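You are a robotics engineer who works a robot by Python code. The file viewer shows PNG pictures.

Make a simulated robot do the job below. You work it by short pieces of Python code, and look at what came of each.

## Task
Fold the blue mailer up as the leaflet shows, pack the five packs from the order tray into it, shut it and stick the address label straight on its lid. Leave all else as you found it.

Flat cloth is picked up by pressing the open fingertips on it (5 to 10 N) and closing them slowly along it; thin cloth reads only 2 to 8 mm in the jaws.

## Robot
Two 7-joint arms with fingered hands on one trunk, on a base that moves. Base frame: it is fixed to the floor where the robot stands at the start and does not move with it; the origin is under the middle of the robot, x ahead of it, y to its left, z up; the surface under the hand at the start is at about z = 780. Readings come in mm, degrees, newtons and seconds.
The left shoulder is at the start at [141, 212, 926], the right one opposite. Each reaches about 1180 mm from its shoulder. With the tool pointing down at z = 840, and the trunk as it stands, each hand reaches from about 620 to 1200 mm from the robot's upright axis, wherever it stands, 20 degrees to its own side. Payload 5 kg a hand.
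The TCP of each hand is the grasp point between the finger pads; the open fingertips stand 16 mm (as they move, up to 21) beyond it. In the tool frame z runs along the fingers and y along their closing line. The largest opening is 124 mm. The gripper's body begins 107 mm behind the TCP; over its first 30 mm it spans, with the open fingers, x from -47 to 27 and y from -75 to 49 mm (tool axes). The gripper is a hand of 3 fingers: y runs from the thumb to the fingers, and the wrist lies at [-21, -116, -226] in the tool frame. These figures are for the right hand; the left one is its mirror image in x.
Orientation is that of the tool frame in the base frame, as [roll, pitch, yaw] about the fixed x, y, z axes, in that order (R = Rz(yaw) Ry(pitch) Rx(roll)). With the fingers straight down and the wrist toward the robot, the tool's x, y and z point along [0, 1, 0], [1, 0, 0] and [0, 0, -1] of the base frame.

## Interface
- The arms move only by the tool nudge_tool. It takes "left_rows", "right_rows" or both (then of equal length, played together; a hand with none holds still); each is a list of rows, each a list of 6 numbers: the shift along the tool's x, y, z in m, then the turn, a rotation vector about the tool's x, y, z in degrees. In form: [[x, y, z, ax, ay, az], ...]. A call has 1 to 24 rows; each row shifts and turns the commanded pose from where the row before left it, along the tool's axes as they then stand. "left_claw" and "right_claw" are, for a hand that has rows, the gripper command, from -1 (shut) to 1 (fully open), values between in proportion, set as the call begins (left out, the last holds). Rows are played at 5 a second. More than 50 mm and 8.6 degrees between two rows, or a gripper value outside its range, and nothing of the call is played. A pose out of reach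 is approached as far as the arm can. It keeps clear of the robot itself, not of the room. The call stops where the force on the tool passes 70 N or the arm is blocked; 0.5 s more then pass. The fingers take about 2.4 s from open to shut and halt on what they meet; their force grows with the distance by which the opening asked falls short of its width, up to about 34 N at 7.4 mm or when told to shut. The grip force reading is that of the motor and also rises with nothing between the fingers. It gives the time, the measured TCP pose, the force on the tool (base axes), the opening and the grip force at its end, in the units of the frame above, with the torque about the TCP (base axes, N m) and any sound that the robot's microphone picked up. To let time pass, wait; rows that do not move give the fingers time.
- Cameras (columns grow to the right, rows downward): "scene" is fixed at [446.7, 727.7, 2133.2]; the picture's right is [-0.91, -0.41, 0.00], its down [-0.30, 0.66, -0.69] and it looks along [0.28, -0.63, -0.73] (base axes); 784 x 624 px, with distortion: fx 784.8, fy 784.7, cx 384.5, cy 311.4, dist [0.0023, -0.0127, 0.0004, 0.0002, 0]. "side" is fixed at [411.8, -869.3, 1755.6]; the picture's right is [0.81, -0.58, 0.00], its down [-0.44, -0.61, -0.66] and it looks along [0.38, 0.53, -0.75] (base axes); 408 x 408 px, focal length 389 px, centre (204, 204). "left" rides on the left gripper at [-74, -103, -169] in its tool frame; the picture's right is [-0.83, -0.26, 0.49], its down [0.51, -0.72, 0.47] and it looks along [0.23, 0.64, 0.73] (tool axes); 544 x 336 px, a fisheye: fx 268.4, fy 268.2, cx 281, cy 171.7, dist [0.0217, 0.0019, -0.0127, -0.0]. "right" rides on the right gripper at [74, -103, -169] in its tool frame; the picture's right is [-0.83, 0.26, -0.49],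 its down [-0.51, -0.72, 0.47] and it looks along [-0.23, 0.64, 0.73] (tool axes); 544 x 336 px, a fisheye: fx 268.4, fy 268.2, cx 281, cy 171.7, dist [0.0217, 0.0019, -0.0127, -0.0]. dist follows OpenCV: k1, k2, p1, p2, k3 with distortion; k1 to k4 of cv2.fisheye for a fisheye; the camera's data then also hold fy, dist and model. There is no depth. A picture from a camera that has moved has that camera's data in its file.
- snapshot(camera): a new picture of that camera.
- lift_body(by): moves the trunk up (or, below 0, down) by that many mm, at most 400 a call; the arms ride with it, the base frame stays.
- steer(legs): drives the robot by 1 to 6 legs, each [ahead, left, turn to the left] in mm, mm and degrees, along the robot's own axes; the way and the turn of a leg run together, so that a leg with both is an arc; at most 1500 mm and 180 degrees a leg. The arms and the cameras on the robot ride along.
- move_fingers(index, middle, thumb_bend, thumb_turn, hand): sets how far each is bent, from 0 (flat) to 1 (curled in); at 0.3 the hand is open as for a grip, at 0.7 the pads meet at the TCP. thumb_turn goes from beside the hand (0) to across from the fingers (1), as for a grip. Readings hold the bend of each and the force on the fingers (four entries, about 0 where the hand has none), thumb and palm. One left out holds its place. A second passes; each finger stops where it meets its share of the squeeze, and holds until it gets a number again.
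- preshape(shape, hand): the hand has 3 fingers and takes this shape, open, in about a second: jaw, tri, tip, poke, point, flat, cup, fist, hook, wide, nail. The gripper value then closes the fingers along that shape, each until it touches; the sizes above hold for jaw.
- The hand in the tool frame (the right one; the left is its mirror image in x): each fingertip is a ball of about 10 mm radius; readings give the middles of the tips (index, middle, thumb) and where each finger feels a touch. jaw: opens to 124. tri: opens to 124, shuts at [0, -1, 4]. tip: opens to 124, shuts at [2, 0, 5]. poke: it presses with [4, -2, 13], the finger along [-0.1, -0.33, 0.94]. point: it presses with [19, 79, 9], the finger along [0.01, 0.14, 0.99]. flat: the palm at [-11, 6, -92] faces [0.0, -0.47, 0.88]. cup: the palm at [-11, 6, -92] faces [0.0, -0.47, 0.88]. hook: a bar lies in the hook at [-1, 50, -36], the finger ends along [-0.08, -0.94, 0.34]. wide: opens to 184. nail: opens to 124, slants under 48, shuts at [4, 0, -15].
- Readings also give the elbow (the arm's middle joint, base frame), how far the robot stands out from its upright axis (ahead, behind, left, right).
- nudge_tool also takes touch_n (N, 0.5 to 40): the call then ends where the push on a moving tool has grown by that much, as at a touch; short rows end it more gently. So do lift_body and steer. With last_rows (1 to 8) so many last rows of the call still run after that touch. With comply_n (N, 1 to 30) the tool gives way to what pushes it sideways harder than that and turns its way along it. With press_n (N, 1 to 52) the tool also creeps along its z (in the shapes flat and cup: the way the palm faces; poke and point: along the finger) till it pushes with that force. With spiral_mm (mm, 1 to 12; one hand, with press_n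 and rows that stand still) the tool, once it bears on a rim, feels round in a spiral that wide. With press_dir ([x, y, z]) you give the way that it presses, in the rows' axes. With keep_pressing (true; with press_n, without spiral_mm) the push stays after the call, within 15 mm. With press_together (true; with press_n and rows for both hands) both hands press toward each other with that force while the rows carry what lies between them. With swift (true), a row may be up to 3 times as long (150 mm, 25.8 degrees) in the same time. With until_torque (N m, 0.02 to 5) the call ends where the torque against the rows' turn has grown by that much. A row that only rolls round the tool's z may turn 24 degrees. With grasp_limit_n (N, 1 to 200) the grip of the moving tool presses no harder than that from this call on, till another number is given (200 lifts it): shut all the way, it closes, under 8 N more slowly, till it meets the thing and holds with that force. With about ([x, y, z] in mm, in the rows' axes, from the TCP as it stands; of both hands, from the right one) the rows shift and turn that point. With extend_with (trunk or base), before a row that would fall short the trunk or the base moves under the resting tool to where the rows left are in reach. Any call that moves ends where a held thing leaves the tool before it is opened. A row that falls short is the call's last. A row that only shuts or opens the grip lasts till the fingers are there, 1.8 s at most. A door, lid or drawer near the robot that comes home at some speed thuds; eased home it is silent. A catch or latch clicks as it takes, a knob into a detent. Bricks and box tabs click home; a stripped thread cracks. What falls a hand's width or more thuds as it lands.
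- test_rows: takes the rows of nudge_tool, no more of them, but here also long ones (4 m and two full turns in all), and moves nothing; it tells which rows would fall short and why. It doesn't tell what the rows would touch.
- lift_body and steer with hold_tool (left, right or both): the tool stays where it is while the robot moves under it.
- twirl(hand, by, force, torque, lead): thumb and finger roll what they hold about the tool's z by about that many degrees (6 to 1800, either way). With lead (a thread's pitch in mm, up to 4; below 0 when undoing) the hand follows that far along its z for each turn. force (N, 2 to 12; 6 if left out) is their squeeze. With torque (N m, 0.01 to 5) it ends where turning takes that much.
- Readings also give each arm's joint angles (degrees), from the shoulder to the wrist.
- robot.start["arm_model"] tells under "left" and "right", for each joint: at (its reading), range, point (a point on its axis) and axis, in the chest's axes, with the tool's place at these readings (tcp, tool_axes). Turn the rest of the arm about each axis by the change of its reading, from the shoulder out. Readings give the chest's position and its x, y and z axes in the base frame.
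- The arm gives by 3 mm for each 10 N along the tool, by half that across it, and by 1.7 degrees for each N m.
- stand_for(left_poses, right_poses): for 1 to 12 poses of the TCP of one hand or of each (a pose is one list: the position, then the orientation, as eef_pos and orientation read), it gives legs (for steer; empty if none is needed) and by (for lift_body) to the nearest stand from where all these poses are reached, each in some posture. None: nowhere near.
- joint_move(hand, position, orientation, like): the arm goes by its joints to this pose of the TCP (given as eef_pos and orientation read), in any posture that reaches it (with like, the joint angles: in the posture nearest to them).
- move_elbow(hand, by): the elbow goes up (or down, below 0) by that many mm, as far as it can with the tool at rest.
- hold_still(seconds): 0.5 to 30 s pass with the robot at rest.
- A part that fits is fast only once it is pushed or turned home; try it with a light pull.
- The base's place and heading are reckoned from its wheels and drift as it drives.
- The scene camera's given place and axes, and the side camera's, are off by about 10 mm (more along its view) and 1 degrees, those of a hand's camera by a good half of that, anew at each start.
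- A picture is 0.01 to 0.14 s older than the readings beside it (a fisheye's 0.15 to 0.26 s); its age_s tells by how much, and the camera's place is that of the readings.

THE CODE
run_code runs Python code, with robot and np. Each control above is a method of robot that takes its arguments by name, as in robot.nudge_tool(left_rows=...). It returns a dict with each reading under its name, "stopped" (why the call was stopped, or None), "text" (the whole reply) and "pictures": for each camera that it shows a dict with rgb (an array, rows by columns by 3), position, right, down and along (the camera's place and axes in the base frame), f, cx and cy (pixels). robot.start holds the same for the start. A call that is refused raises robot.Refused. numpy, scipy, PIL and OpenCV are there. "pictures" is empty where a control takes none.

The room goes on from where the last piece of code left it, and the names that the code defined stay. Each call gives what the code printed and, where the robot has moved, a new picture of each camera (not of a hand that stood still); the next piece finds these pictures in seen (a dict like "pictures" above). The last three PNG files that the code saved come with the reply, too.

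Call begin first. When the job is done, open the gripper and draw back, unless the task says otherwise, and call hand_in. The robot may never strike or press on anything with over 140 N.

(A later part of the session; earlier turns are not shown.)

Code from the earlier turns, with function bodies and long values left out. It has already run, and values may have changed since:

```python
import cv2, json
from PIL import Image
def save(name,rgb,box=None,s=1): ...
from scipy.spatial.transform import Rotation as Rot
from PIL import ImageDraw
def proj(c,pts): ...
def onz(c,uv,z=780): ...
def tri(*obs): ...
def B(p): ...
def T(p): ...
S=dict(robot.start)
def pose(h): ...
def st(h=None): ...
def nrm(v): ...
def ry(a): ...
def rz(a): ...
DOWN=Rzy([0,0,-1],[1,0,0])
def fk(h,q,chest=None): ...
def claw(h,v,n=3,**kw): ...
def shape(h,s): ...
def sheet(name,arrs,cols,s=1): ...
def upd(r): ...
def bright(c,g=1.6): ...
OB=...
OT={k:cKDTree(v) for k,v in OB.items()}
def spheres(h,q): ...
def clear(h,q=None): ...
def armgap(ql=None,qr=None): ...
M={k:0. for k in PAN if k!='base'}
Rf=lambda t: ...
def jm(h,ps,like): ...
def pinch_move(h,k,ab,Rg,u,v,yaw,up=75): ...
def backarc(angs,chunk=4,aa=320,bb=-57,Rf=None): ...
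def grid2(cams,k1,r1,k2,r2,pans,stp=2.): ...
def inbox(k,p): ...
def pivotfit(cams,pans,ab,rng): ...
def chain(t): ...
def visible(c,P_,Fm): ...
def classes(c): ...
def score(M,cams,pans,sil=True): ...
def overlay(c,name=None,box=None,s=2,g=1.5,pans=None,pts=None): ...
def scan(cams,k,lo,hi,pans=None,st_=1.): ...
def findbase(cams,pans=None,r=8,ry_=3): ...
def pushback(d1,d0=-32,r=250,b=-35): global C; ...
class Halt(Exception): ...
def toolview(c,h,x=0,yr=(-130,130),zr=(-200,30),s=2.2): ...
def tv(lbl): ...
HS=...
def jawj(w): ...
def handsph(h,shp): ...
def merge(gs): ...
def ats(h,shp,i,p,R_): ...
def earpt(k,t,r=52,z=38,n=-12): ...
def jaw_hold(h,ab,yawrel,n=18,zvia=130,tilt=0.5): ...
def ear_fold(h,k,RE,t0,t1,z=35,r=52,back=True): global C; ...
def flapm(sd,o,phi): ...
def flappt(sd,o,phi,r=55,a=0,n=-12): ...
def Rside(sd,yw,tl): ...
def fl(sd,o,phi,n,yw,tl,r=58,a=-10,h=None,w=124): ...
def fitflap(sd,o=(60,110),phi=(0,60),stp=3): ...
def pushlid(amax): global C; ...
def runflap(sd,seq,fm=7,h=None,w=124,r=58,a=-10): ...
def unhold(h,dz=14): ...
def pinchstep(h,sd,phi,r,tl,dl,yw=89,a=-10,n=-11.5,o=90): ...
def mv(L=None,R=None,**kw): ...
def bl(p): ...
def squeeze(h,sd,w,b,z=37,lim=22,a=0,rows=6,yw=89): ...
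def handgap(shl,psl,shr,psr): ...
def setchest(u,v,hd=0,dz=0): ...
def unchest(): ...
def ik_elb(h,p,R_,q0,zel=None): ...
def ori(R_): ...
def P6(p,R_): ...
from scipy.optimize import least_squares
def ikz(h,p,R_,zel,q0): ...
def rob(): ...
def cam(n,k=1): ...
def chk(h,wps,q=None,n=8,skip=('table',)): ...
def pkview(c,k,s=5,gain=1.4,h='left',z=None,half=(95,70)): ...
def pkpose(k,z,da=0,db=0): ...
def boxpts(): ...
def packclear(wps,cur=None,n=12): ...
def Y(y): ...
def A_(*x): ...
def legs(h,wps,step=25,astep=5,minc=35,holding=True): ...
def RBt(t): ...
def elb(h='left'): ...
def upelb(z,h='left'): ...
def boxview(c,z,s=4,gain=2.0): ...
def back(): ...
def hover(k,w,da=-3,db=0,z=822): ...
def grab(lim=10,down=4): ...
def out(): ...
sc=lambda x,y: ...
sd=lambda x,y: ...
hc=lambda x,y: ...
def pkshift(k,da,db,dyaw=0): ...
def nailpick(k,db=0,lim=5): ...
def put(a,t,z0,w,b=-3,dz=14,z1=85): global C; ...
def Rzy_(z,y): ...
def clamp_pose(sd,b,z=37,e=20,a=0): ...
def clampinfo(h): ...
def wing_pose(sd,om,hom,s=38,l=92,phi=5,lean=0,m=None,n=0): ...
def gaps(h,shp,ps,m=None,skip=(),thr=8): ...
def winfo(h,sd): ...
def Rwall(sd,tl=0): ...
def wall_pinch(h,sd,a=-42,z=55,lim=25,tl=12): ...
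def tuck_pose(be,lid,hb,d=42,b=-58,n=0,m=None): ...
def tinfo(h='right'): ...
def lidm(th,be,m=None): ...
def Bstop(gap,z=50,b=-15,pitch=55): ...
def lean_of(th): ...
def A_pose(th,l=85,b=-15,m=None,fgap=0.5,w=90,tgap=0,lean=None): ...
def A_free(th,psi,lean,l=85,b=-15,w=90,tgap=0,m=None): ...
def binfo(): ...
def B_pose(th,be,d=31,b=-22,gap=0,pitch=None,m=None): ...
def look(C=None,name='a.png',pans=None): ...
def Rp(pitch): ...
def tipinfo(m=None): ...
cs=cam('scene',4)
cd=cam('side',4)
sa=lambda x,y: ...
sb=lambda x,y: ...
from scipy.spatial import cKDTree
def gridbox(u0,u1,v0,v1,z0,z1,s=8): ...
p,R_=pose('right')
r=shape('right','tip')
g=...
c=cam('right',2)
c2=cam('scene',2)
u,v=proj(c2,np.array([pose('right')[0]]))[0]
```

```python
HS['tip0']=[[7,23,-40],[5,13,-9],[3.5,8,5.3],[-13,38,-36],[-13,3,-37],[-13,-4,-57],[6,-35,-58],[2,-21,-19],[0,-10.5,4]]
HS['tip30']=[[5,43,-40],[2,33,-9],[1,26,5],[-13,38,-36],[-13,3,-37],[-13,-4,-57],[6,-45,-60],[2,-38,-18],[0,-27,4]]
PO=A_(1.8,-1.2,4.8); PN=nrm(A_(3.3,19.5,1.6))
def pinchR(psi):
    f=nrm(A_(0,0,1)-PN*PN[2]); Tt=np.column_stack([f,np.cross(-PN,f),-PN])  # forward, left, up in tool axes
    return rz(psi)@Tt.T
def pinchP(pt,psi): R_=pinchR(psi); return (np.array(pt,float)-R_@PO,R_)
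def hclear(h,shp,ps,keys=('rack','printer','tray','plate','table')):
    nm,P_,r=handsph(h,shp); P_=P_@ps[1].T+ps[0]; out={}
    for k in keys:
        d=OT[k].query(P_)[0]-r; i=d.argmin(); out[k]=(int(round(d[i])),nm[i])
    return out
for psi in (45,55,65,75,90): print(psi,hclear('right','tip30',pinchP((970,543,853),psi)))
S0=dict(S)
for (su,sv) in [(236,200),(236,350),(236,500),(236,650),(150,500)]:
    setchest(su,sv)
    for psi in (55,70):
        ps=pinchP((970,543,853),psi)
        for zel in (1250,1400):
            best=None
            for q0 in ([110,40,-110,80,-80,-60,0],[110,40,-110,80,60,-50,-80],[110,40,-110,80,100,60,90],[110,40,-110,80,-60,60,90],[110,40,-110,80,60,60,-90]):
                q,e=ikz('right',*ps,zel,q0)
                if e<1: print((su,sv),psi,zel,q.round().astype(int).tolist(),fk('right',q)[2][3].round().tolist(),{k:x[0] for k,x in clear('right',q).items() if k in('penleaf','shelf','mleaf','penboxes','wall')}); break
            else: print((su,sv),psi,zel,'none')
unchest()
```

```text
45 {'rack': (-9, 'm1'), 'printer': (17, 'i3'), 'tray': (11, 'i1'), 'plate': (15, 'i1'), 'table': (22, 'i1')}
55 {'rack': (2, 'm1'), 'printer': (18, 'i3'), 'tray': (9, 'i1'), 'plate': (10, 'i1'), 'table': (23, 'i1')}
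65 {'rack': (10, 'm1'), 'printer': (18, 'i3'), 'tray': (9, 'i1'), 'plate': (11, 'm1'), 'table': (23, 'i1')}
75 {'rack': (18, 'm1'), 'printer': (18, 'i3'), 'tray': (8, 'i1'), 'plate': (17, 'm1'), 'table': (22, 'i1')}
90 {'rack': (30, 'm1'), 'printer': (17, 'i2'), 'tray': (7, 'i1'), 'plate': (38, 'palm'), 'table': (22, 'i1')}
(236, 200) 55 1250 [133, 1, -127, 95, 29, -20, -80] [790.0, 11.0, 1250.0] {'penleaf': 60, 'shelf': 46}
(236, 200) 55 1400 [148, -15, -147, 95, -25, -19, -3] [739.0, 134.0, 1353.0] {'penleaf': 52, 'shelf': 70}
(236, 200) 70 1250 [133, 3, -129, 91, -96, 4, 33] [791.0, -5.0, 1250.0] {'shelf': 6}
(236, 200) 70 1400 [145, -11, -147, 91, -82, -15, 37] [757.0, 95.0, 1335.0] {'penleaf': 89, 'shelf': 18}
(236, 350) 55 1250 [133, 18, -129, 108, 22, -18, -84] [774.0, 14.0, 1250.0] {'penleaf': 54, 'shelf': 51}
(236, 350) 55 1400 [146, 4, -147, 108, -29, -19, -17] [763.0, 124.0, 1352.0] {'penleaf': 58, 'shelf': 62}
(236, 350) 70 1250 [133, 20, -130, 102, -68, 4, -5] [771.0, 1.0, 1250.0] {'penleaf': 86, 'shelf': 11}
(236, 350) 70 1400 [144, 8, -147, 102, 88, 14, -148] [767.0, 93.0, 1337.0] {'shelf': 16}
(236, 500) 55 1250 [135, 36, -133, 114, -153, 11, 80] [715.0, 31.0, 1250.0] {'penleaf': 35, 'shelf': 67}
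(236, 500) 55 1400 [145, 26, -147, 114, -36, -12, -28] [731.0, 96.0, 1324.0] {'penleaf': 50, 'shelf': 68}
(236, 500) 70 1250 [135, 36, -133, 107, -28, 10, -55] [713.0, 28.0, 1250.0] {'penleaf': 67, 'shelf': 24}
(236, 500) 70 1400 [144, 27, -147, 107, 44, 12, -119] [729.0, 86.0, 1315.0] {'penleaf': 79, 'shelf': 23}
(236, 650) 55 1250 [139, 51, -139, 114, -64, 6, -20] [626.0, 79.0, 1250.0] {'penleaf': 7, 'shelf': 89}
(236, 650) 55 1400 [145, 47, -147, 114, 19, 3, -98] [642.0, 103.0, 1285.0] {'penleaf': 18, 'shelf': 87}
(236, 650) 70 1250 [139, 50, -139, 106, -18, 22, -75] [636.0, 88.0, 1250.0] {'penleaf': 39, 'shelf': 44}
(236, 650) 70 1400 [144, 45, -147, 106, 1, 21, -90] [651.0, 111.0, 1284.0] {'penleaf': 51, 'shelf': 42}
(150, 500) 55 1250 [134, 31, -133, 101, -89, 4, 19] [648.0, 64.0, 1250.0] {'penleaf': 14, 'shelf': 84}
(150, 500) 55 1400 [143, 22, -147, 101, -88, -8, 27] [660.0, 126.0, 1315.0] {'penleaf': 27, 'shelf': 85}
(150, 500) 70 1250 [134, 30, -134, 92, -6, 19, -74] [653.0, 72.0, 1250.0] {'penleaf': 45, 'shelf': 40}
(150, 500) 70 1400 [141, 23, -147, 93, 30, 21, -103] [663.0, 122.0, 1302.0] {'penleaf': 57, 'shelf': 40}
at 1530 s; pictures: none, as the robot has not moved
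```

```python
for n,uv,z in [('penstand L',(222,290),1095),('penstand R',(258,262),1095),('block FL',(305,279),1095),('block FR',(348,228),1095),('shelf FL',(283,333),1095)]: print(n,onz(cs,uv,z).round())
for n,a,b in [('pen top L',(218,229),(259,50)),('pen top R',(241,213),(269,47))]: print(n,tri((cs,a),(cd,b)))
OB['shelfstuff']=np.vstack([gridbox(1050,1130,120,235,1095,1270,15),gridbox(985,1110,-120,130,1095,1160,15)]); OT['shelfstuff']=cKDTree(OB['shelfstuff'])
def placeP(tilt,psi=62,pa=-45,pb=-24,boff=-9,lift=0,m=None):
    m=m or M; Rb=rz(m['yaw']); far=np.array([m['u'],m['v'],852.5+lift])+Rb@A_(2.5+57.5,boff,0)
    Rl=Rb@ry(tilt); pt=far+Rl@A_(pa-57.5,pb,0); R_=Rl@pinchR(psi); return (pt-R_@PO,R_)
print(placeP(15)[0],(ry(15)@A_(1,0,0)).round(2))
KEYS=('penleaf','shelf','mleaf','penboxes','wall','shelfstuff')
for (su,sv) in [(236,200),(236,280),(236,360),(200,200)]:
    setchest(su,sv)
    for zel in (1150,1250,1350):
        q=[133,18,-129,108,22,-18,-84]
        for back,dz in ((0,0),(40,0),(40,100),(40,300)):
            p,R_=pinchP((970,543,853),62); p=p-R_[:,2]*[1,1,0]*back+A_(0,0,dz)
            q,e=ikz('right',p,R_,zel+dz*0.4,q)
            print((su,sv),zel,back,dz,'e%.0f'%e,q.round().astype(int).tolist(),fk('right',q)[2][3].round().tolist(),{k:x[0] for k,x in clear('right',q).items() if k in KEYS})
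for (su,sv) in [(0,-333),(-100,-333),(0,-450),(-100,-500)]:
    setchest(su,sv)
    for zel in (1100,1250):
        q,e=ikz('right',*placeP(15),zel,[133,18,-129,108,22,-18,-84]); print('place',(su,sv),zel,'e%.0f'%e,q.round().astype(int).tolist(),fk('right',q)[2][3].round().tolist())
unchest()
```

```text
penstand L [1129.  217. 1095.]
penstand R [1134.  120. 1095.]
block FL [1030.   95. 1095.]
block FR [1068.  -71. 1095.]
shelf FL [ 963.  220. 1095.]
pen top L (array([1131.9,  194.4, 1222.9]), [6.3, 6.3])
pen top R (array([1127.5,  148. , 1245.2]), [5.2, 5.2])
[ 611.5 -354.7  879.6] [ 1.   0.  -0.3]
(236, 200) 1150 0 0 e0 [120, 9, -111, 94, 56, -24, -129] [793.0, -56.0, 1150.0] {'penleaf': 70, 'shelf': 33}
(236, 200) 1150 40 0 e0 [120, 14, -111, 100, 52, -25, -125] [789.0, -93.0, 1150.0] {'penleaf': 56, 'shelf': 46}
(236, 200) 1150 40 100 e0 [124, 16, -104, 103, 64, -32, -134] [786.0, -112.0, 1190.0] {'penleaf': 78, 'shelf': 39, 'shelfstuff': 85}
(236, 200) 1150 40 300 e0 [133, 18, -90, 103, 85, -45, -145] [774.0, -122.0, 1270.0] {}
(236, 200) 1250 0 0 e0 [133, 2, -128, 94, 34, -12, -91] [791.0, 1.0, 1250.0] {'penleaf': 74, 'shelf': 30}
(236, 200) 1250 40 0 e0 [133, 7, -127, 100, 29, -14, -88] [790.0, -38.0, 1250.0] {'penleaf': 62, 'shelf': 39}
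(236, 200) 1250 40 100 e0 [137, 11, -119, 103, 60, -18, -117] [779.0, -74.0, 1290.0] {'penleaf': 88, 'shelf': 45}
(236, 200) 1250 40 300 e0 [147, 16, -105, 103, 95, -30, -144] [745.0, -109.0, 1370.0] {}
(236, 200) 1350 0 0 e0 [146, -13, -147, 94, -48, -16, 12] [749.0, 113.0, 1344.0] {'penleaf': 71, 'shelf': 45}
(236, 200) 1350 40 0 e0 [146, -8, -146, 100, -40, -17, 0] [756.0, 76.0, 1350.0] {'penleaf': 59, 'shelf': 46}
(236, 200) 1350 40 100 e0 [151, 1, -135, 103, -4, -7, -39] [746.0, 6.0, 1390.0] {'shelf': 58}
(236, 200) 1350 40 300 e0 [161, 9, -123, 103, -60, 14, 22] [694.0, -59.0, 1470.0] {}
(236, 280) 1150 0 0 e0 [120, 19, -111, 101, 57, -23, -133] [780.0, -53.0, 1150.0] {'penleaf': 65, 'shelf': 36}
(236, 280) 1150 40 0 e0 [119, 23, -112, 106, 53, -24, -131] [769.0, -90.0, 1150.0] {'penleaf': 49, 'shelf': 50}
(236, 280) 1150 40 100 e0 [124, 26, -104, 110, 67, -30, -139] [763.0, -108.0, 1190.0] {'penleaf': 72, 'shelf': 44}
(236, 280) 1150 40 300 e0 [133, 27, -90, 109, 88, -44, -149] [749.0, -117.0, 1270.0] {}
(236, 280) 1250 0 0 e0 [133, 11, -128, 101, 32, -11, -94] [786.0, 2.0, 1250.0] {'penleaf': 73, 'shelf': 31}
(236, 280) 1250 40 0 e0 [133, 16, -128, 106, 27, -13, -92] [779.0, -36.0, 1250.0] {'penleaf': 59, 'shelf': 42}
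(236, 280) 1250 40 100 e0 [138, 21, -120, 110, 61, -17, -123] [762.0, -70.0, 1290.0] {'penleaf': 85, 'shelf': 49}
(236, 280) 1250 40 300 e0 [148, 25, -107, 109, 99, -29, -151] [722.0, -102.0, 1370.0] {}
(236, 280) 1350 0 0 e0 [146, -3, -147, 101, -49, -16, 4] [763.0, 113.0, 1348.0] {'penleaf': 75, 'shelf': 42}
(236, 280) 1350 40 0 e0 [146, 2, -147, 106, -43, -17, -6] [764.0, 73.0, 1350.0] {'penleaf': 61, 'shelf': 44}
(236, 280) 1350 40 100 e0 [151, 10, -137, 110, -9, -7, -41] [742.0, 8.0, 1390.0] {'shelf': 58}
(236, 280) 1350 40 300 e0 [163, 18, -125, 109, -55, 14, 13] [677.0, -52.0, 1470.0] {}
(236, 360) 1150 0 0 e0 [119, 28, -111, 106, 61, -22, -142] [754.0, -47.0, 1150.0] {'penleaf': 57, 'shelf': 41}
(236, 360) 1150 40 0 e0 [119, 33, -112, 110, 60, -22, -141] [736.0, -83.0, 1150.0] {'penleaf': 39, 'shelf': 57}
(236, 360) 1150 40 100 e0 [124, 35, -105, 114, 72, -29, -148] [727.0, -100.0, 1190.0] {'penleaf': 62, 'shelf': 52}
(236, 360) 1150 40 300 e0 [135, 36, -92, 114, 94, -43, -156] [712.0, -107.0, 1270.0] {}
(236, 360) 1250 0 0 e0 [133, 21, -129, 106, 33, -9, -101] [769.0, 6.0, 1250.0] {'penleaf': 67, 'shelf': 34}
(236, 360) 1250 40 0 e0 [134, 25, -130, 110, 30, -10, -101] [756.0, -31.0, 1250.0] {'penleaf': 51, 'shelf': 47}
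(236, 360) 1250 40 100 e0 [139, 30, -123, 114, 69, -15, -135] [732.0, -63.0, 1290.0] {'penleaf': 80, 'shelf': 55}
(236, 360) 1250 40 300 e0 [151, 34, -111, 114, 106, -29, -160] [686.0, -90.0, 1370.0] {}
(236, 360) 1350 0 0 e0 [145, 8, -147, 106, -53, -15, -1] [765.0, 105.0, 1343.0] {'penleaf': 75, 'shelf': 41}
(236, 360) 1350 40 0 e0 [145, 13, -147, 110, -49, -15, -9] [759.0, 62.0, 1342.0] {'penleaf': 59, 'shelf': 45}
(236, 360) 1350 40 100 e0 [152, 19, -140, 114, -26, -5, -30] [725.0, 14.0, 1390.0] {'shelf': 58}
(236, 360) 1350 40 300 e0 [166, 26, -130, 114, -43, 15, -3] [648.0, -38.0, 1470.0] {}
(200, 200) 1150 0 0 e0 [120, 8, -111, 88, 67, -21, -140] [758.0, -48.0, 1150.0] {'penleaf': 58, 'shelf': 40}
(200, 200) 1150 40 0 e0 [120, 13, -111, 94, 61, -22, -135] [754.0, -87.0, 1150.0] {'penleaf': 44, 'shelf': 53}
(200, 200) 1150 40 100 e0 [124, 15, -104, 98, 71, -30, -142] [751.0, -106.0, 1190.0] {'penleaf': 68, 'shelf': 47}
(200, 200) 1150 40 300 e0 [133, 17, -90, 97, 89, -44, -151] [740.0, -115.0, 1270.0] {}
(200, 200) 1250 0 0 e0 [133, 1, -129, 88, 46, -7, -102] [754.0, 10.0, 1250.0] {'penleaf': 63, 'shelf': 38}
(200, 200) 1250 40 0 e0 [133, 6, -128, 94, 37, -10, -96] [754.0, -30.0, 1250.0] {'penleaf': 51, 'shelf': 47}
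(200, 200) 1250 40 100 e0 [137, 10, -120, 98, 72, -15, -130] [744.0, -66.0, 1290.0] {'penleaf': 82, 'shelf': 53}
(200, 200) 1250 40 300 e0 [147, 15, -107, 97, 103, -29, -153] [711.0, -99.0, 1370.0] {}
(200, 200) 1350 0 0 e0 [144, -12, -147, 88, -63, -13, 25] [721.0, 106.0, 1329.0] {'penleaf': 60, 'shelf': 50}
(200, 200) 1350 40 0 e0 [145, -8, -147, 94, -54, -15, 14] [723.0, 76.0, 1341.0] {'penleaf': 51, 'shelf': 54}
(200, 200) 1350 40 100 e0 [151, -1, -138, 98, -47, -5, 5] [710.0, 21.0, 1390.0] {'penleaf': 89, 'shelf': 58}
(200, 200) 1350 40 300 e0 [161, 7, -126, 97, -39, 14, 1] [660.0, -44.0, 1470.0] {}
place (0, -333) 1100 e0 [106, 58, -94, 133, 59, -39, -128] [355.0, -930.0, 1100.0]
place (0, -333) 1250 e0 [138, 50, -131, 133, 42, -22, -101] [404.0, -892.0, 1250.0]
place (-100, -333) 1100 e0 [107, 53, -92, 119, 73, -38, -142] [290.0, -903.0, 1100.0]
place (-100, -333) 1250 e0 [137, 46, -128, 119, 70, -17, -128] [329.0, -867.0, 1250.0]
place (0, -450) 1100 e0 [110, 41, -99, 130, 47, -44, -109] [456.0, -950.0, 1100.0]
place (0, -450) 1250 e0 [134, 34, -125, 130, 33, -30, -81] [490.0, -902.0, 1250.0]
place (-100, -500) 1100 e0 [111, 33, -96, 114, 58, -40, -120] [395.0, -941.0, 1100.0]
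place (-100, -500) 1250 e0 [133, 26, -122, 114, 49, -23, -95] [418.0, -895.0, 1250.0]
at 1530 s; pictures: none, as the robot has not moved
```

```python
def jchk(h,q1,n=14,q0=None):
    q0=np.array(S[h+'_joint angles'] if q0 is None else q0,float); worst={}; zmin=9999; ag=999
    for t in np.linspace(0,1,n):
        q=q0+(np.array(q1)-q0)*t
        for k,x in clear(h,q).items():
            if k not in worst or x[0]<worst[k][0]: worst[k]=x
        sp=spheres(h,q); zmin=min(zmin,min(s[1][2]-s[2] for s in sp),fk(h,q)[0][2]-30)
        ag=min(ag,armgap(**{('ql' if h=='left' else 'qr'):q})[0])
    print(h,'worst',worst,'zmin',round(zmin),'armgap',ag,'tcp',[fk(h,q0+(np.array(q1)-q0)*t)[0].round().tolist() for t in (.25,.5,.75,1)])
ST=np.array([236,260.]); off=np.r_[rob()[:2]-ST,0]
p,R_=pinchP((970,543,853),62); PRK=(p-R_[:,2]*[1,1,0]*40+A_(0,0,330)+off,R_)
qR,e=ikz('right',*PRK,1350,[140,22,-100,107,90,-37,-148]); print(PRK[0].round(),qR.round(),e)
PLK=(A_(830,660,1170)+off,rz(0)@ry(-20)@DOWN)
qL,e=ikz('left',*PLK,1300,[120,50,-100,120,-40,-60,80]); print(PLK[0].round(),qL.round(),e,fk('left',qL)[2][3].round())
jchk('left',qL); jchk('right',qR); print(armgap(qL,qR))
```

```text
[ 707.  -89. 1183.] [ 131.   25.  -98.  107.   88.  -37. -148.] 5.05925531553619e-13
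[ 590.   67. 1170.] [ 67.  98. -28. 136.  60. -54.  55.] 1.006309483771353e-12 [  53.  355. 1300.]
left worst {'penleaf': (51, 'hand')} zmin 797 armgap 211 tcp [[602.0, -141.0, 866.0], [648.0, -7.0, 926.0], [639.0, 64.0, 1034.0], [590.0, 67.0, 1170.0]]
right worst {} zmin 1021 armgap 216 tcp [[635.0, -297.0, 1056.0], [676.0, -251.0, 1081.0], [708.0, -172.0, 1125.0], [707.0, -89.0, 1183.0]]
(208, 'hand', 'hand')
at 1530 s; pictures: none, as the robot has not moved
```

```python
P1=(A_(570,-230,1010),rz(-15)@ry(-62)@DOWN)
q1,e=ikz('left',*P1,1000,S['left_joint angles']); print(q1.round(),e); jchk('left',q1)
PLK=(A_(880,660,1170)+off,ry(-25)@DOWN)
qL,e=ikz('left',*PLK,1250,[100,60,-80,130,0,-60,70]); print(qL.round(),e,fk('left',qL)[2][3].round()); jchk('left',qL,q0=q1)
```

```text
[ 50.  59. -62. 144. -51. -59.  90.] 0.6587289600273714
left worst {} zmin 797 armgap 102 tcp [[518.0, -280.0, 902.0], [542.0, -260.0, 935.0], [560.0, -244.0, 971.0], [570.0, -230.0, 1010.0]]
[ 87.  90. -48. 132.  52. -56.  54.] 1.9183535649877345e-13 [  96.  357. 1250.]
left worst {} zmin 929 armgap 102 tcp [[632.0, -147.0, 1005.0], [665.0, -59.0, 1034.0], [667.0, 16.0, 1091.0], [639.0, 67.0, 1170.0]]
at 1530 s; pictures: none, as the robot has not moved
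```

```python
P1=(A_(578,-225,1005),rz(-15)@ry(-60)@DOWN)
q1,e=ikz('left',*P1,1000,q1); print(q1.round(),e)
jm('left',P1,q1)
jm('left',PLK,qL)
jchk('right',qR)
```

```text
[ 50.  59. -59. 144. -47. -57.  88.] 2.549075792048473e-13
left p [ 579.  -225.4 1004.4] y [0.49, -0.13, 0.86] z [0.83, -0.23, -0.51] F [ 0.2 -0.1 -0.5] w 0.0 g 33.1 elb [ 212.  283. 1039.] q [61.0, 62.0, -72.0, 143.0, -48.0, -62.0, 93.0]
left p [ 639.1   66.5 1169.6] y [0.91, -0.0, 0.42] z [0.42, 0.01, -0.91] F [ 0.3 -0.1  0. ] w 0.0 g 34.1 elb [  98.  359. 1246.] q [87.0, 90.0, -48.0, 132.0, 52.0, -56.0, 54.0]
right worst {} zmin 1020 armgap 195 tcp [[633.0, -298.0, 1055.0], [674.0, -251.0, 1080.0], [706.0, -172.0, 1124.0], [705.0, -89.0, 1181.0]]
at 1538 s; pictures: scene, left, side
```

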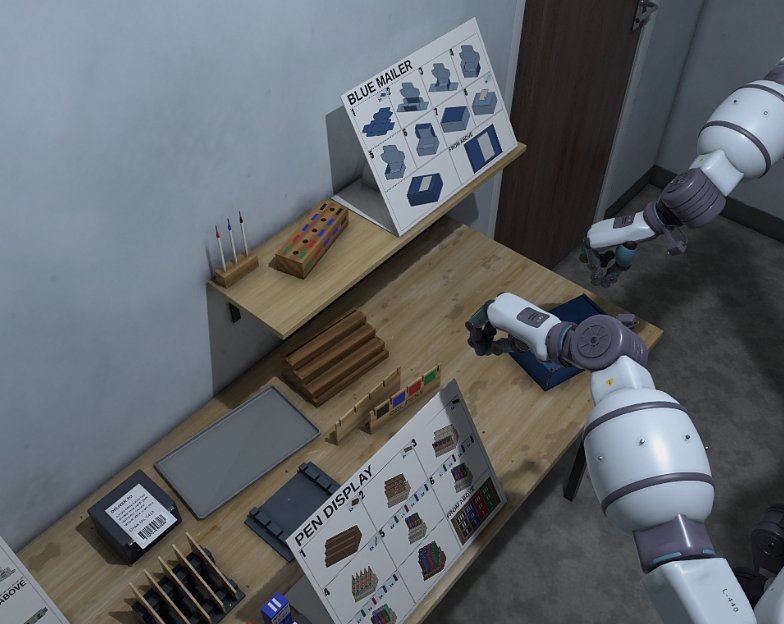

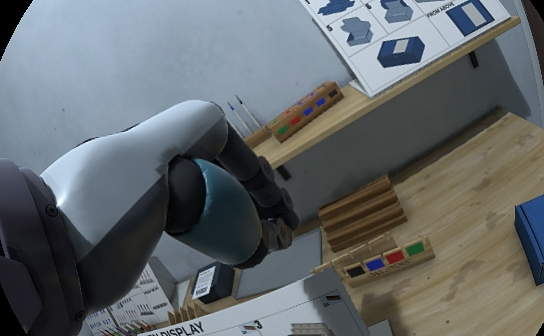

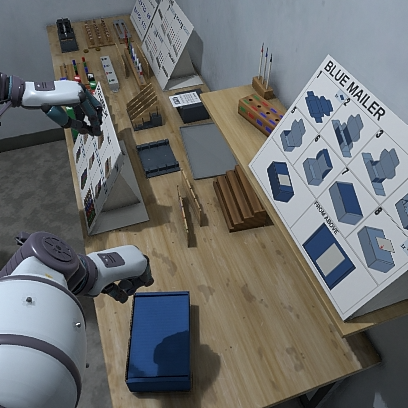

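```python
p,R_=pose('left'); mv(L=[p+A_(0,90,10)])
jm('right',PRK,qR)
print(clear('left'),clear('right'),armgap())
# drive check
S0=dict(S); c0=T(S['chest position'])
for d in [(0,200),(0,400),(0,593),(80,593),(160,593),(240,593)]:
    S['chest position']=list(B(c0+A_(*d,0))); print(d,clear('left'),clear('right'))
unchest()
```

```text
left p [ 641.4  156.8 1179.7] y [0.91, 0.0, 0.42] z [0.42, 0.0, -0.91] F [-1.4  1.6 -0.8] w 0.0 g 34.1 elb [  41.  353. 1289.] q [83.0, 98.0, -46.0, 125.0, 61.0, -43.0, 44.0]
right p [ 706.8  -89.1 1181.9] y [-0.18, 0.01, -0.98] z [0.47, 0.88, -0.08] F [ 0.1  0.7 -1. ] w 0.0 g 34.6 elb [ 506. -710. 1332.] q [128.0, 25.0, -95.0, 107.0, 86.0, -40.0, -148.0]
{} {} (271, 'cam', 'hand')
(0, 200) {} {}
(0, 400) {} {}
(0, 593) {} {}
(80, 593) {} {}
(160, 593) {} {}
(240, 593) {} {}
at 1547 s; pictures: scene, right, left, side
```

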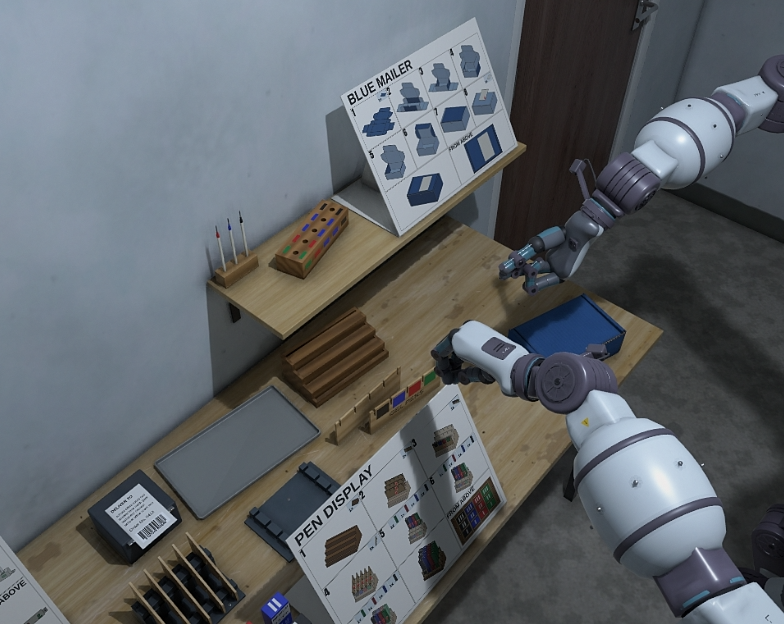

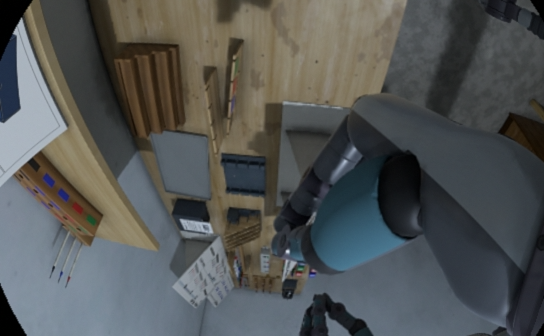

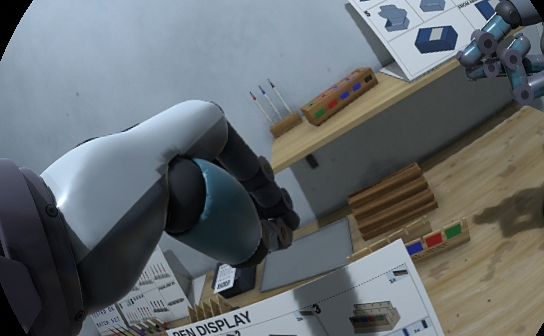

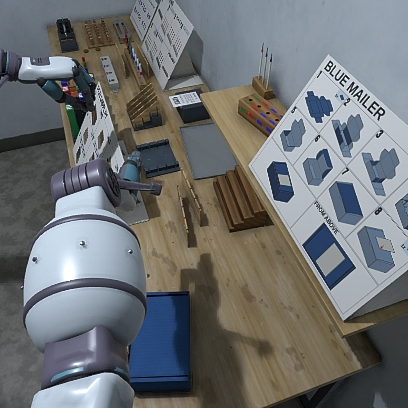

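```python
r=upd(robot.steer(legs=[[0,593,0]])); print(r['stopped'],rob(),S['stands out']); st()
```

```text
None [-14.9 253.2  -0.2] [736.0, 260.0, 771.0, 452.0]
left p [ 643.   734.8 1180.2] y [0.91, -0.01, 0.42] z [0.42, -0.01, -0.91] F [0.8 0.2 0.3] w 0.0 g 34.1 elb [  45.  937. 1286.] q [86.0, 98.0, -50.0, 125.0, 61.0, -44.0, 44.0]
right p [ 705.8  487.9 1183.2] y [-0.18, 0.01, -0.98] z [0.48, 0.87, -0.08] F [-0.2  0.  -0.9] w 0.0 g 33.8 elb [ 495. -128. 1335.] q [128.0, 25.0, -95.0, 107.0, 86.0, -40.0, -148.0]
at 1555 s; pictures: scene, right, left, side
```

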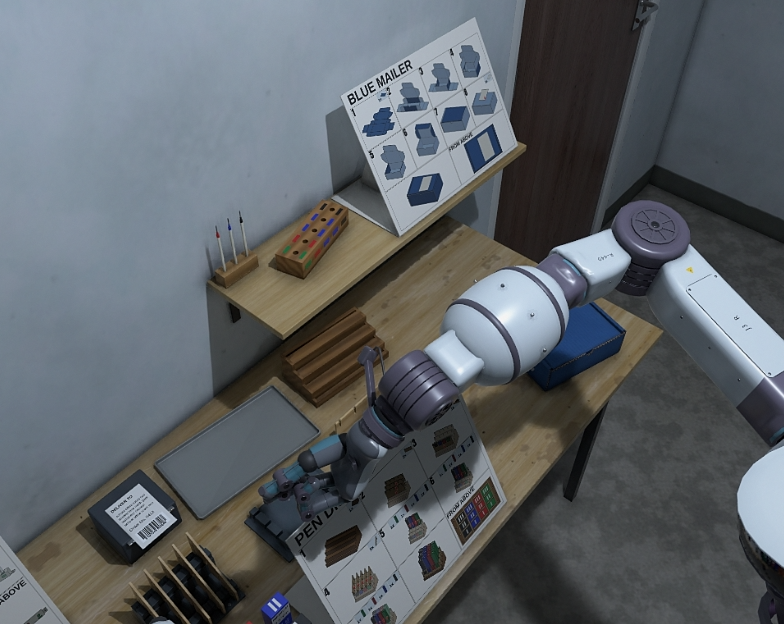

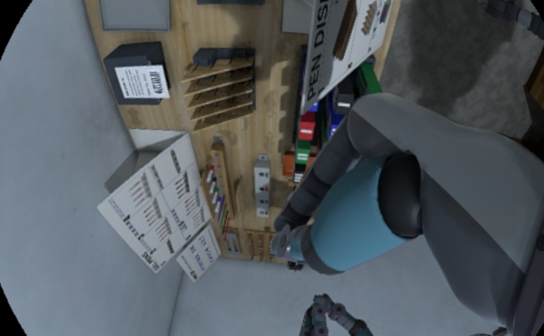

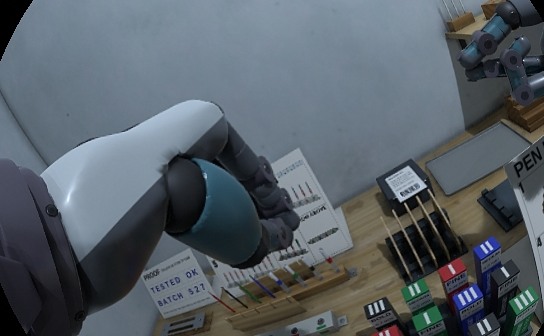

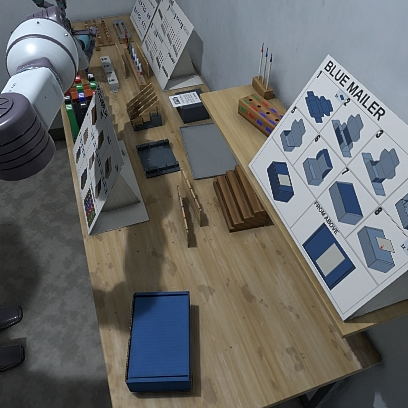

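```python
r=upd(robot.steer(legs=[[245,5,0]])); print(r['stopped'],rob(),S['stands out']); st(); print(clear('left'),clear('right'))
C=[cam(n,3) for n in('scene','side','left','right')]
LAB0=np.array([[957,526,853],[962,603,853],[1077,600,853],[1074,524,853.]])
RK=np.array([[901,541,895],[906,660,893.],[789,543,821],[688,496,1042],[963,220,1095],[950,241,1095]])
sheet('a.png',[overlay(C[2],s=1.7,g=1.5,pans=[],pts=np.vstack([LAB0,RK])),overlay(C[3],s=1.7,g=1.5,pans=[],pts=np.vstack([LAB0,RK]))],2)
```

```text
None [230.1 254.4  -0.6] [735.0, 260.0, 772.0, 451.0]
left p [ 885.3  736.1 1180.1] y [0.91, -0.01, 0.42] z [0.42, -0.01, -0.91] F [0.3 0.3 0.2] w 0.0 g 34.2 elb [ 286.  942. 1287.] q [86.0, 98.0, -50.0, 125.0, 61.0, -44.0, 44.0]
right p [ 948.4  489.4 1182.8] y [-0.18, 0.01, -0.98] z [0.48, 0.87, -0.08] F [ 0.7  0.3 -0.7] w 0.0 g 33.9 elb [ 738. -130. 1332.] q [128.0, 25.0, -95.0, 107.0, 86.0, -40.0, -148.0]
{} {}
at 1560 s; pictures: scene, right, left, side, a.png
```

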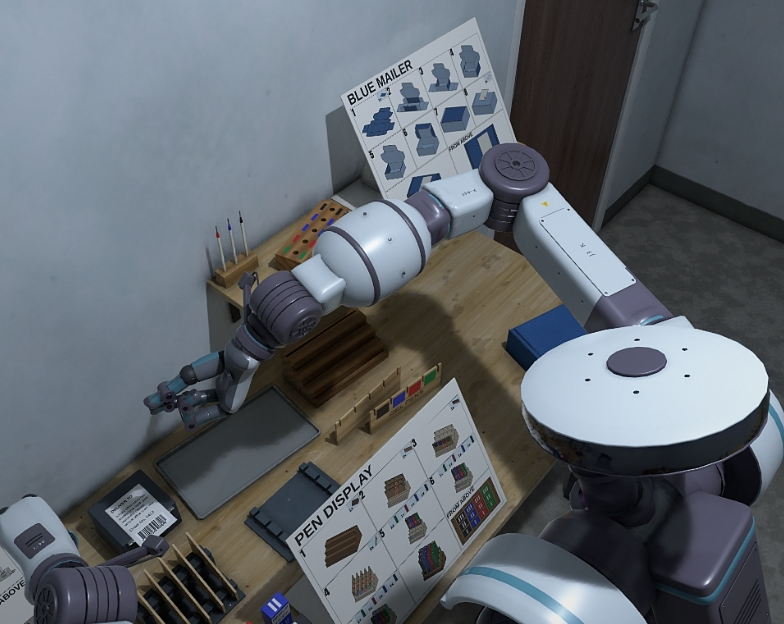

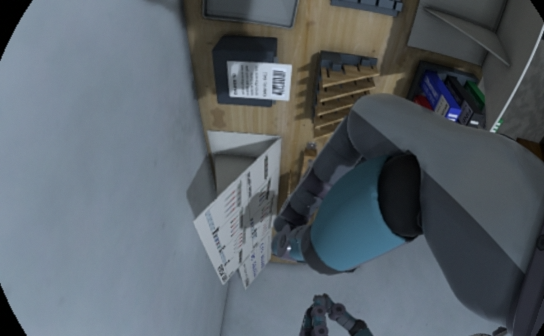

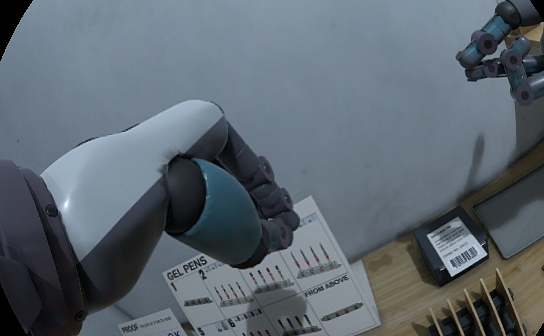

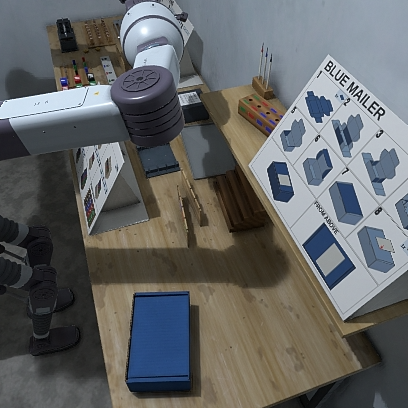

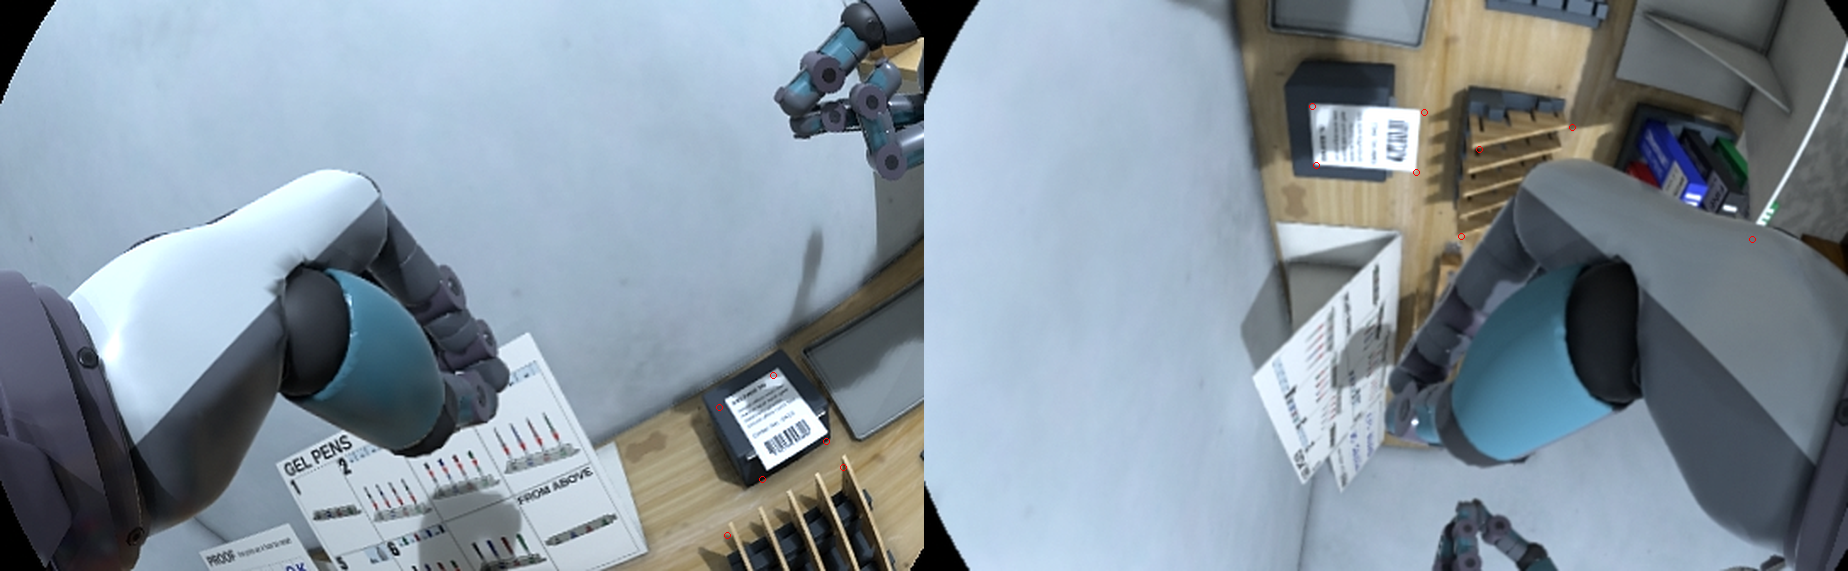

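```python
LL,LW=115.,77.
def labR(x): return rz(x[3])@ry(x[4])@Rot.from_euler('x',x[5],degrees=True).as_matrix()
def labedges(n=(14,10),L=None,W_=None):
    L=L or LL; W_=W_ or LW; P=[];N=[]
    for s in(1,-1):
        for t in np.linspace(-.44,.44,n[0]): P.append([t*L,s*W_/2,0]);N.append([0,s,0])
        for t in np.linspace(-.42,.42,n[1]): P.append([s*L/2,t*W_,0]);N.append([s,0,0])
    return np.array(P,float),np.array(N,float)
def white(c):
    if 'wh' not in c: c['wh']=cv2.GaussianBlur(c['rgb'].min(2).astype(np.float32),(0,0),0.6)
    return c['wh']
def findedges(c,Rl,t,rng,mask=None):
    P,N=labedges(); Pw=P@Rl.T+t; uv=proj(c,Pw); tg=proj(c,Pw+np.cross(N,[0,0,1])@Rl.T)-uv; tg/=np.linalg.norm(tg,axis=1,keepdims=True)
    nn=np.c_[tg[:,1],-tg[:,0]]; sg=np.sign(((proj(c,Pw+N@Rl.T)-uv)*nn).sum(1)); nn*=sg[:,None]
    s=np.arange(-rng,rng+.01,.25); pts=uv[:,None]+s[None,:,None]*nn[:,None]
    I=cv2.remap(white(c),pts[...,0].astype(np.float32),pts[...,1].astype(np.float32),cv2.INTER_CUBIC)
    g=-(I[:,4:]-I[:,:-4]); g=g*(1-0.3*np.abs(s[2:-2])/rng); k=g.argmax(1); gm=g.max(1); ok=(gm>0.25*np.percentile(gm,75))&(k>0)&(k<g.shape[1]-1)
    H,W_=I.shape; ok&=(uv[:,0]>3)&(uv[:,0]<c['rgb'].shape[1]-3)&(uv[:,1]>3)&(uv[:,1]<c['rgb'].shape[0]-3)
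    if mask is not None: ok&=mask(P)
    return ok,uv+s[k+2][:,None]*nn,nn
def labfit(cams,x0,free=(0,1,2,3),rngs=(6,3,2),mask=None,size=False):
    x=np.r_[np.array(x0,float)[:6],LL,LW]; fr=list(free)+([6,7] if size else [])
    for rng in rngs:
        E=[findedges(c,labR(x),x[:3],rng,mask) for c in cams]
        def f(y):
            z=x.copy(); z[fr]=y; P,_=labedges(L=z[6],W_=z[7]); Pw=P@labR(z).T+z[:3]
            return np.concatenate([((proj(c,Pw)-e[1])*e[2]).sum(1)[e[0]] for c,e in zip(cams,E)])
        r=least_squares(f,x[fr],loss='cauchy',f_scale=0.4); x[fr]=r.x
    print('lab',x.round(1).tolist(),'n',[int(e[0].sum()) for e in E],'med res %.2f'%np.median(np.abs(r.fun))); return x[:6]
def labshow(c,x,s=4,g=1.3,m=25,extra=None):
    P,_=labedges(); uv=proj(c,P@labR(x).T+x[:3]); H,W_=c['rgb'].shape[:2]
    box=(max(0,int(uv[:,0].min()-m)),max(0,int(uv[:,1].min()-m)),min(W_,int(uv[:,0].max()+m)),min(H,int(uv[:,1].max()+m)))
    s=700/max(box[2]-box[0],box[3]-box[1]); I=Image.fromarray(bright(c,g)).crop(box); I=I.resize((int(I.width*s),int(I.height*s)),Image.LANCZOS); D=ImageDraw.Draw(I)
    for u,v in (uv+.5-box[:2])*s: D.ellipse([u-1.5,v-1.5,u+1.5,v+1.5],fill=(255,0,0))
    if extra is not None:
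        for u,v in (proj(c,np.array(extra))+.5-box[:2])*s: D.ellipse([u-4,v-4,u+4,v+4],outline=(0,255,0))
    return np.array(I)
X0=np.array([1021,560,853,-1.8,0,0.])
VR=[C[3]]; CL=C[2]
x=labfit(VR,X0,free=(0,1,3)); labfit([CL],X0+[8,-3,0,0,0,0],free=(0,1,3))
claw('right',30/62-1,4,grasp_limit_n=200)
def pre(back,dz,pt=(970,543,853),psi=62):
    p,R_=pinchP(pt,psi); return (p-rz(psi)@A_(back,0,0)+A_(0,0,dz),R_)
chk('right',[pre(40,230),pre(40,150),pre(40,80),pre(40,0),pre(0,0)])
legs('right',[pre(40,230),pre(40,150)],holding=False)
VR.append(cam('right',3)); x=labfit(VR[1:],x,free=(0,1,3)); x=labfit(VR,x,size=True)
sheet('a.png',[labshow(c,x) for c in VR],2)
```

```text
lab [1019.5, 561.4, 853.0, -1.8, 0.0, 0.0, 115.0, 77.0] n [48] med res 0.22
lab [1023.6, 553.4, 853.0, -2.1, 0.0, 0.0, 115.0, 77.0] n [48] med res 0.01
[947.0, 504.0, 1083.0] q [121, 23, -99, 106, 75, -35, -144] elb [752.0, -114.0, 1279.0] e0 {}
[947.0, 504.0, 1003.0] q [115, 22, -102, 105, 66, -32, -142] elb [755.0, -109.0, 1229.0] e0 {'shelf': (57, 'cam')}
[947.0, 504.0, 933.0] q [109, 21, -103, 102, 60, -29, -141] elb [752.0, -103.0, 1183.0] e0 {'shelf': (45, 'fore'), 'penleaf': (61, 'fore'), 'rack': (86, 'hand'), 'plate': (76, 'hand')}
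[947.0, 504.0, 853.0] q [103, 20, -105, 97, 54, -25, -142] elb [745.0, -93.0, 1130.0] e0 {'penleaf': (40, 'fore'), 'shelf': (46, 'fore'), 'rack': (64, 'hand'), 'tray': (22, 'hand'), 'plate': (-3, 'hand')}
[966.0, 540.0, 853.0] q [104, 15, -106, 92, 58, -24, -143] elb [756.0, -54.0, 1134.0] e0 {'penleaf': (42, 'fore'), 'shelf': (42, 'fore'), 'rack': (29, 'hand'), 'tray': (10, 'hand'), 'plate': (-3, 'hand'), 'printer': (61, 'hand')}
[947.0, 505.0, 1084.0] w 30.1 elb [752.0, -112.0, 1285.0] [121, 23, -99, 106, 76, -35, -145] {}
[947.0, 503.0, 1001.0] w 30.1 elb [753.0, -111.0, 1229.0] [115, 22, -101, 105, 67, -32, -143] {'shelf': (56, 'cam')}
lab [1021.0, 560.2, 853.0, -2.1, 0.0, 0.0, 115.0, 77.0] n [45] med res 0.19
lab [1021.4, 562.7, 850.6, -2.0, 0.0, 0.0, 116.3, 78.2] n [48, 45] med res 0.24
at 1566 s; pictures: scene, right, side, a.png
```

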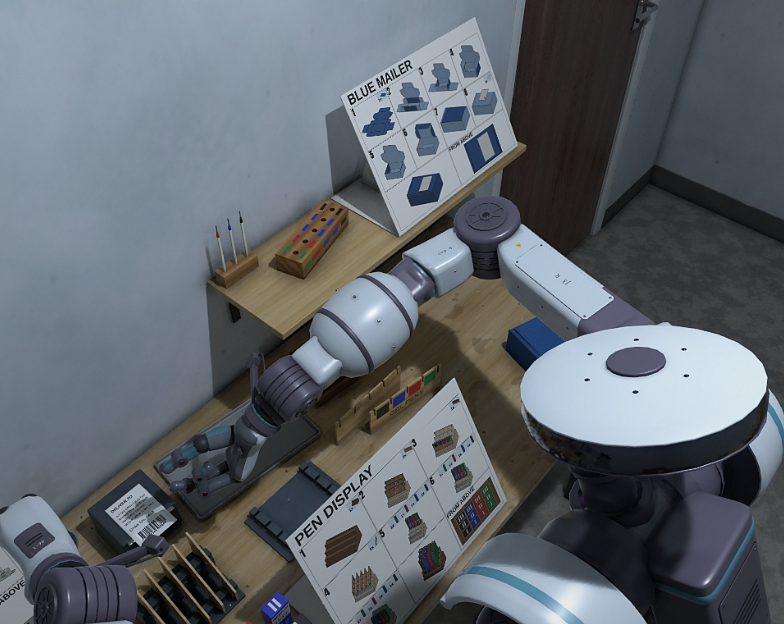

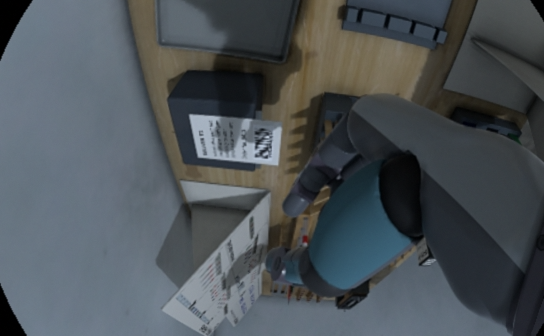

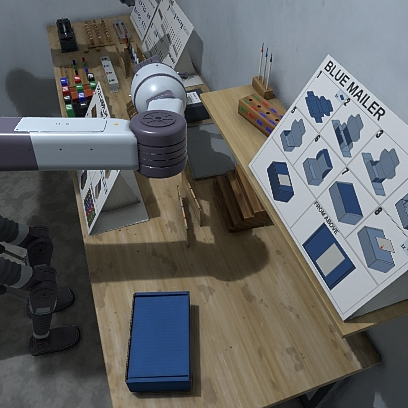

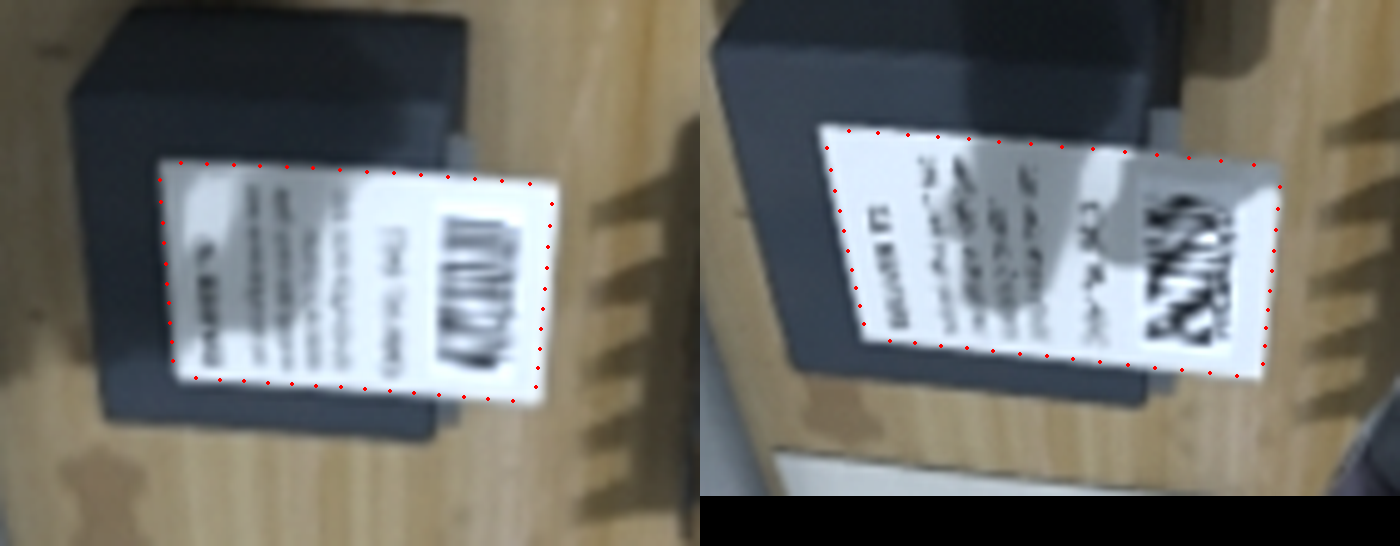

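```python
save('a.png',bright(VR[0],1.9),(180,0,440,140),5)
save('b.png',bright(VR[1],1.9),(220,0,480,160),5)
save('c.png',bright(CL,1.9),(400,150,544,336),5)
```

```text
at 1566 s; pictures: a.png, b.png, c.png
```

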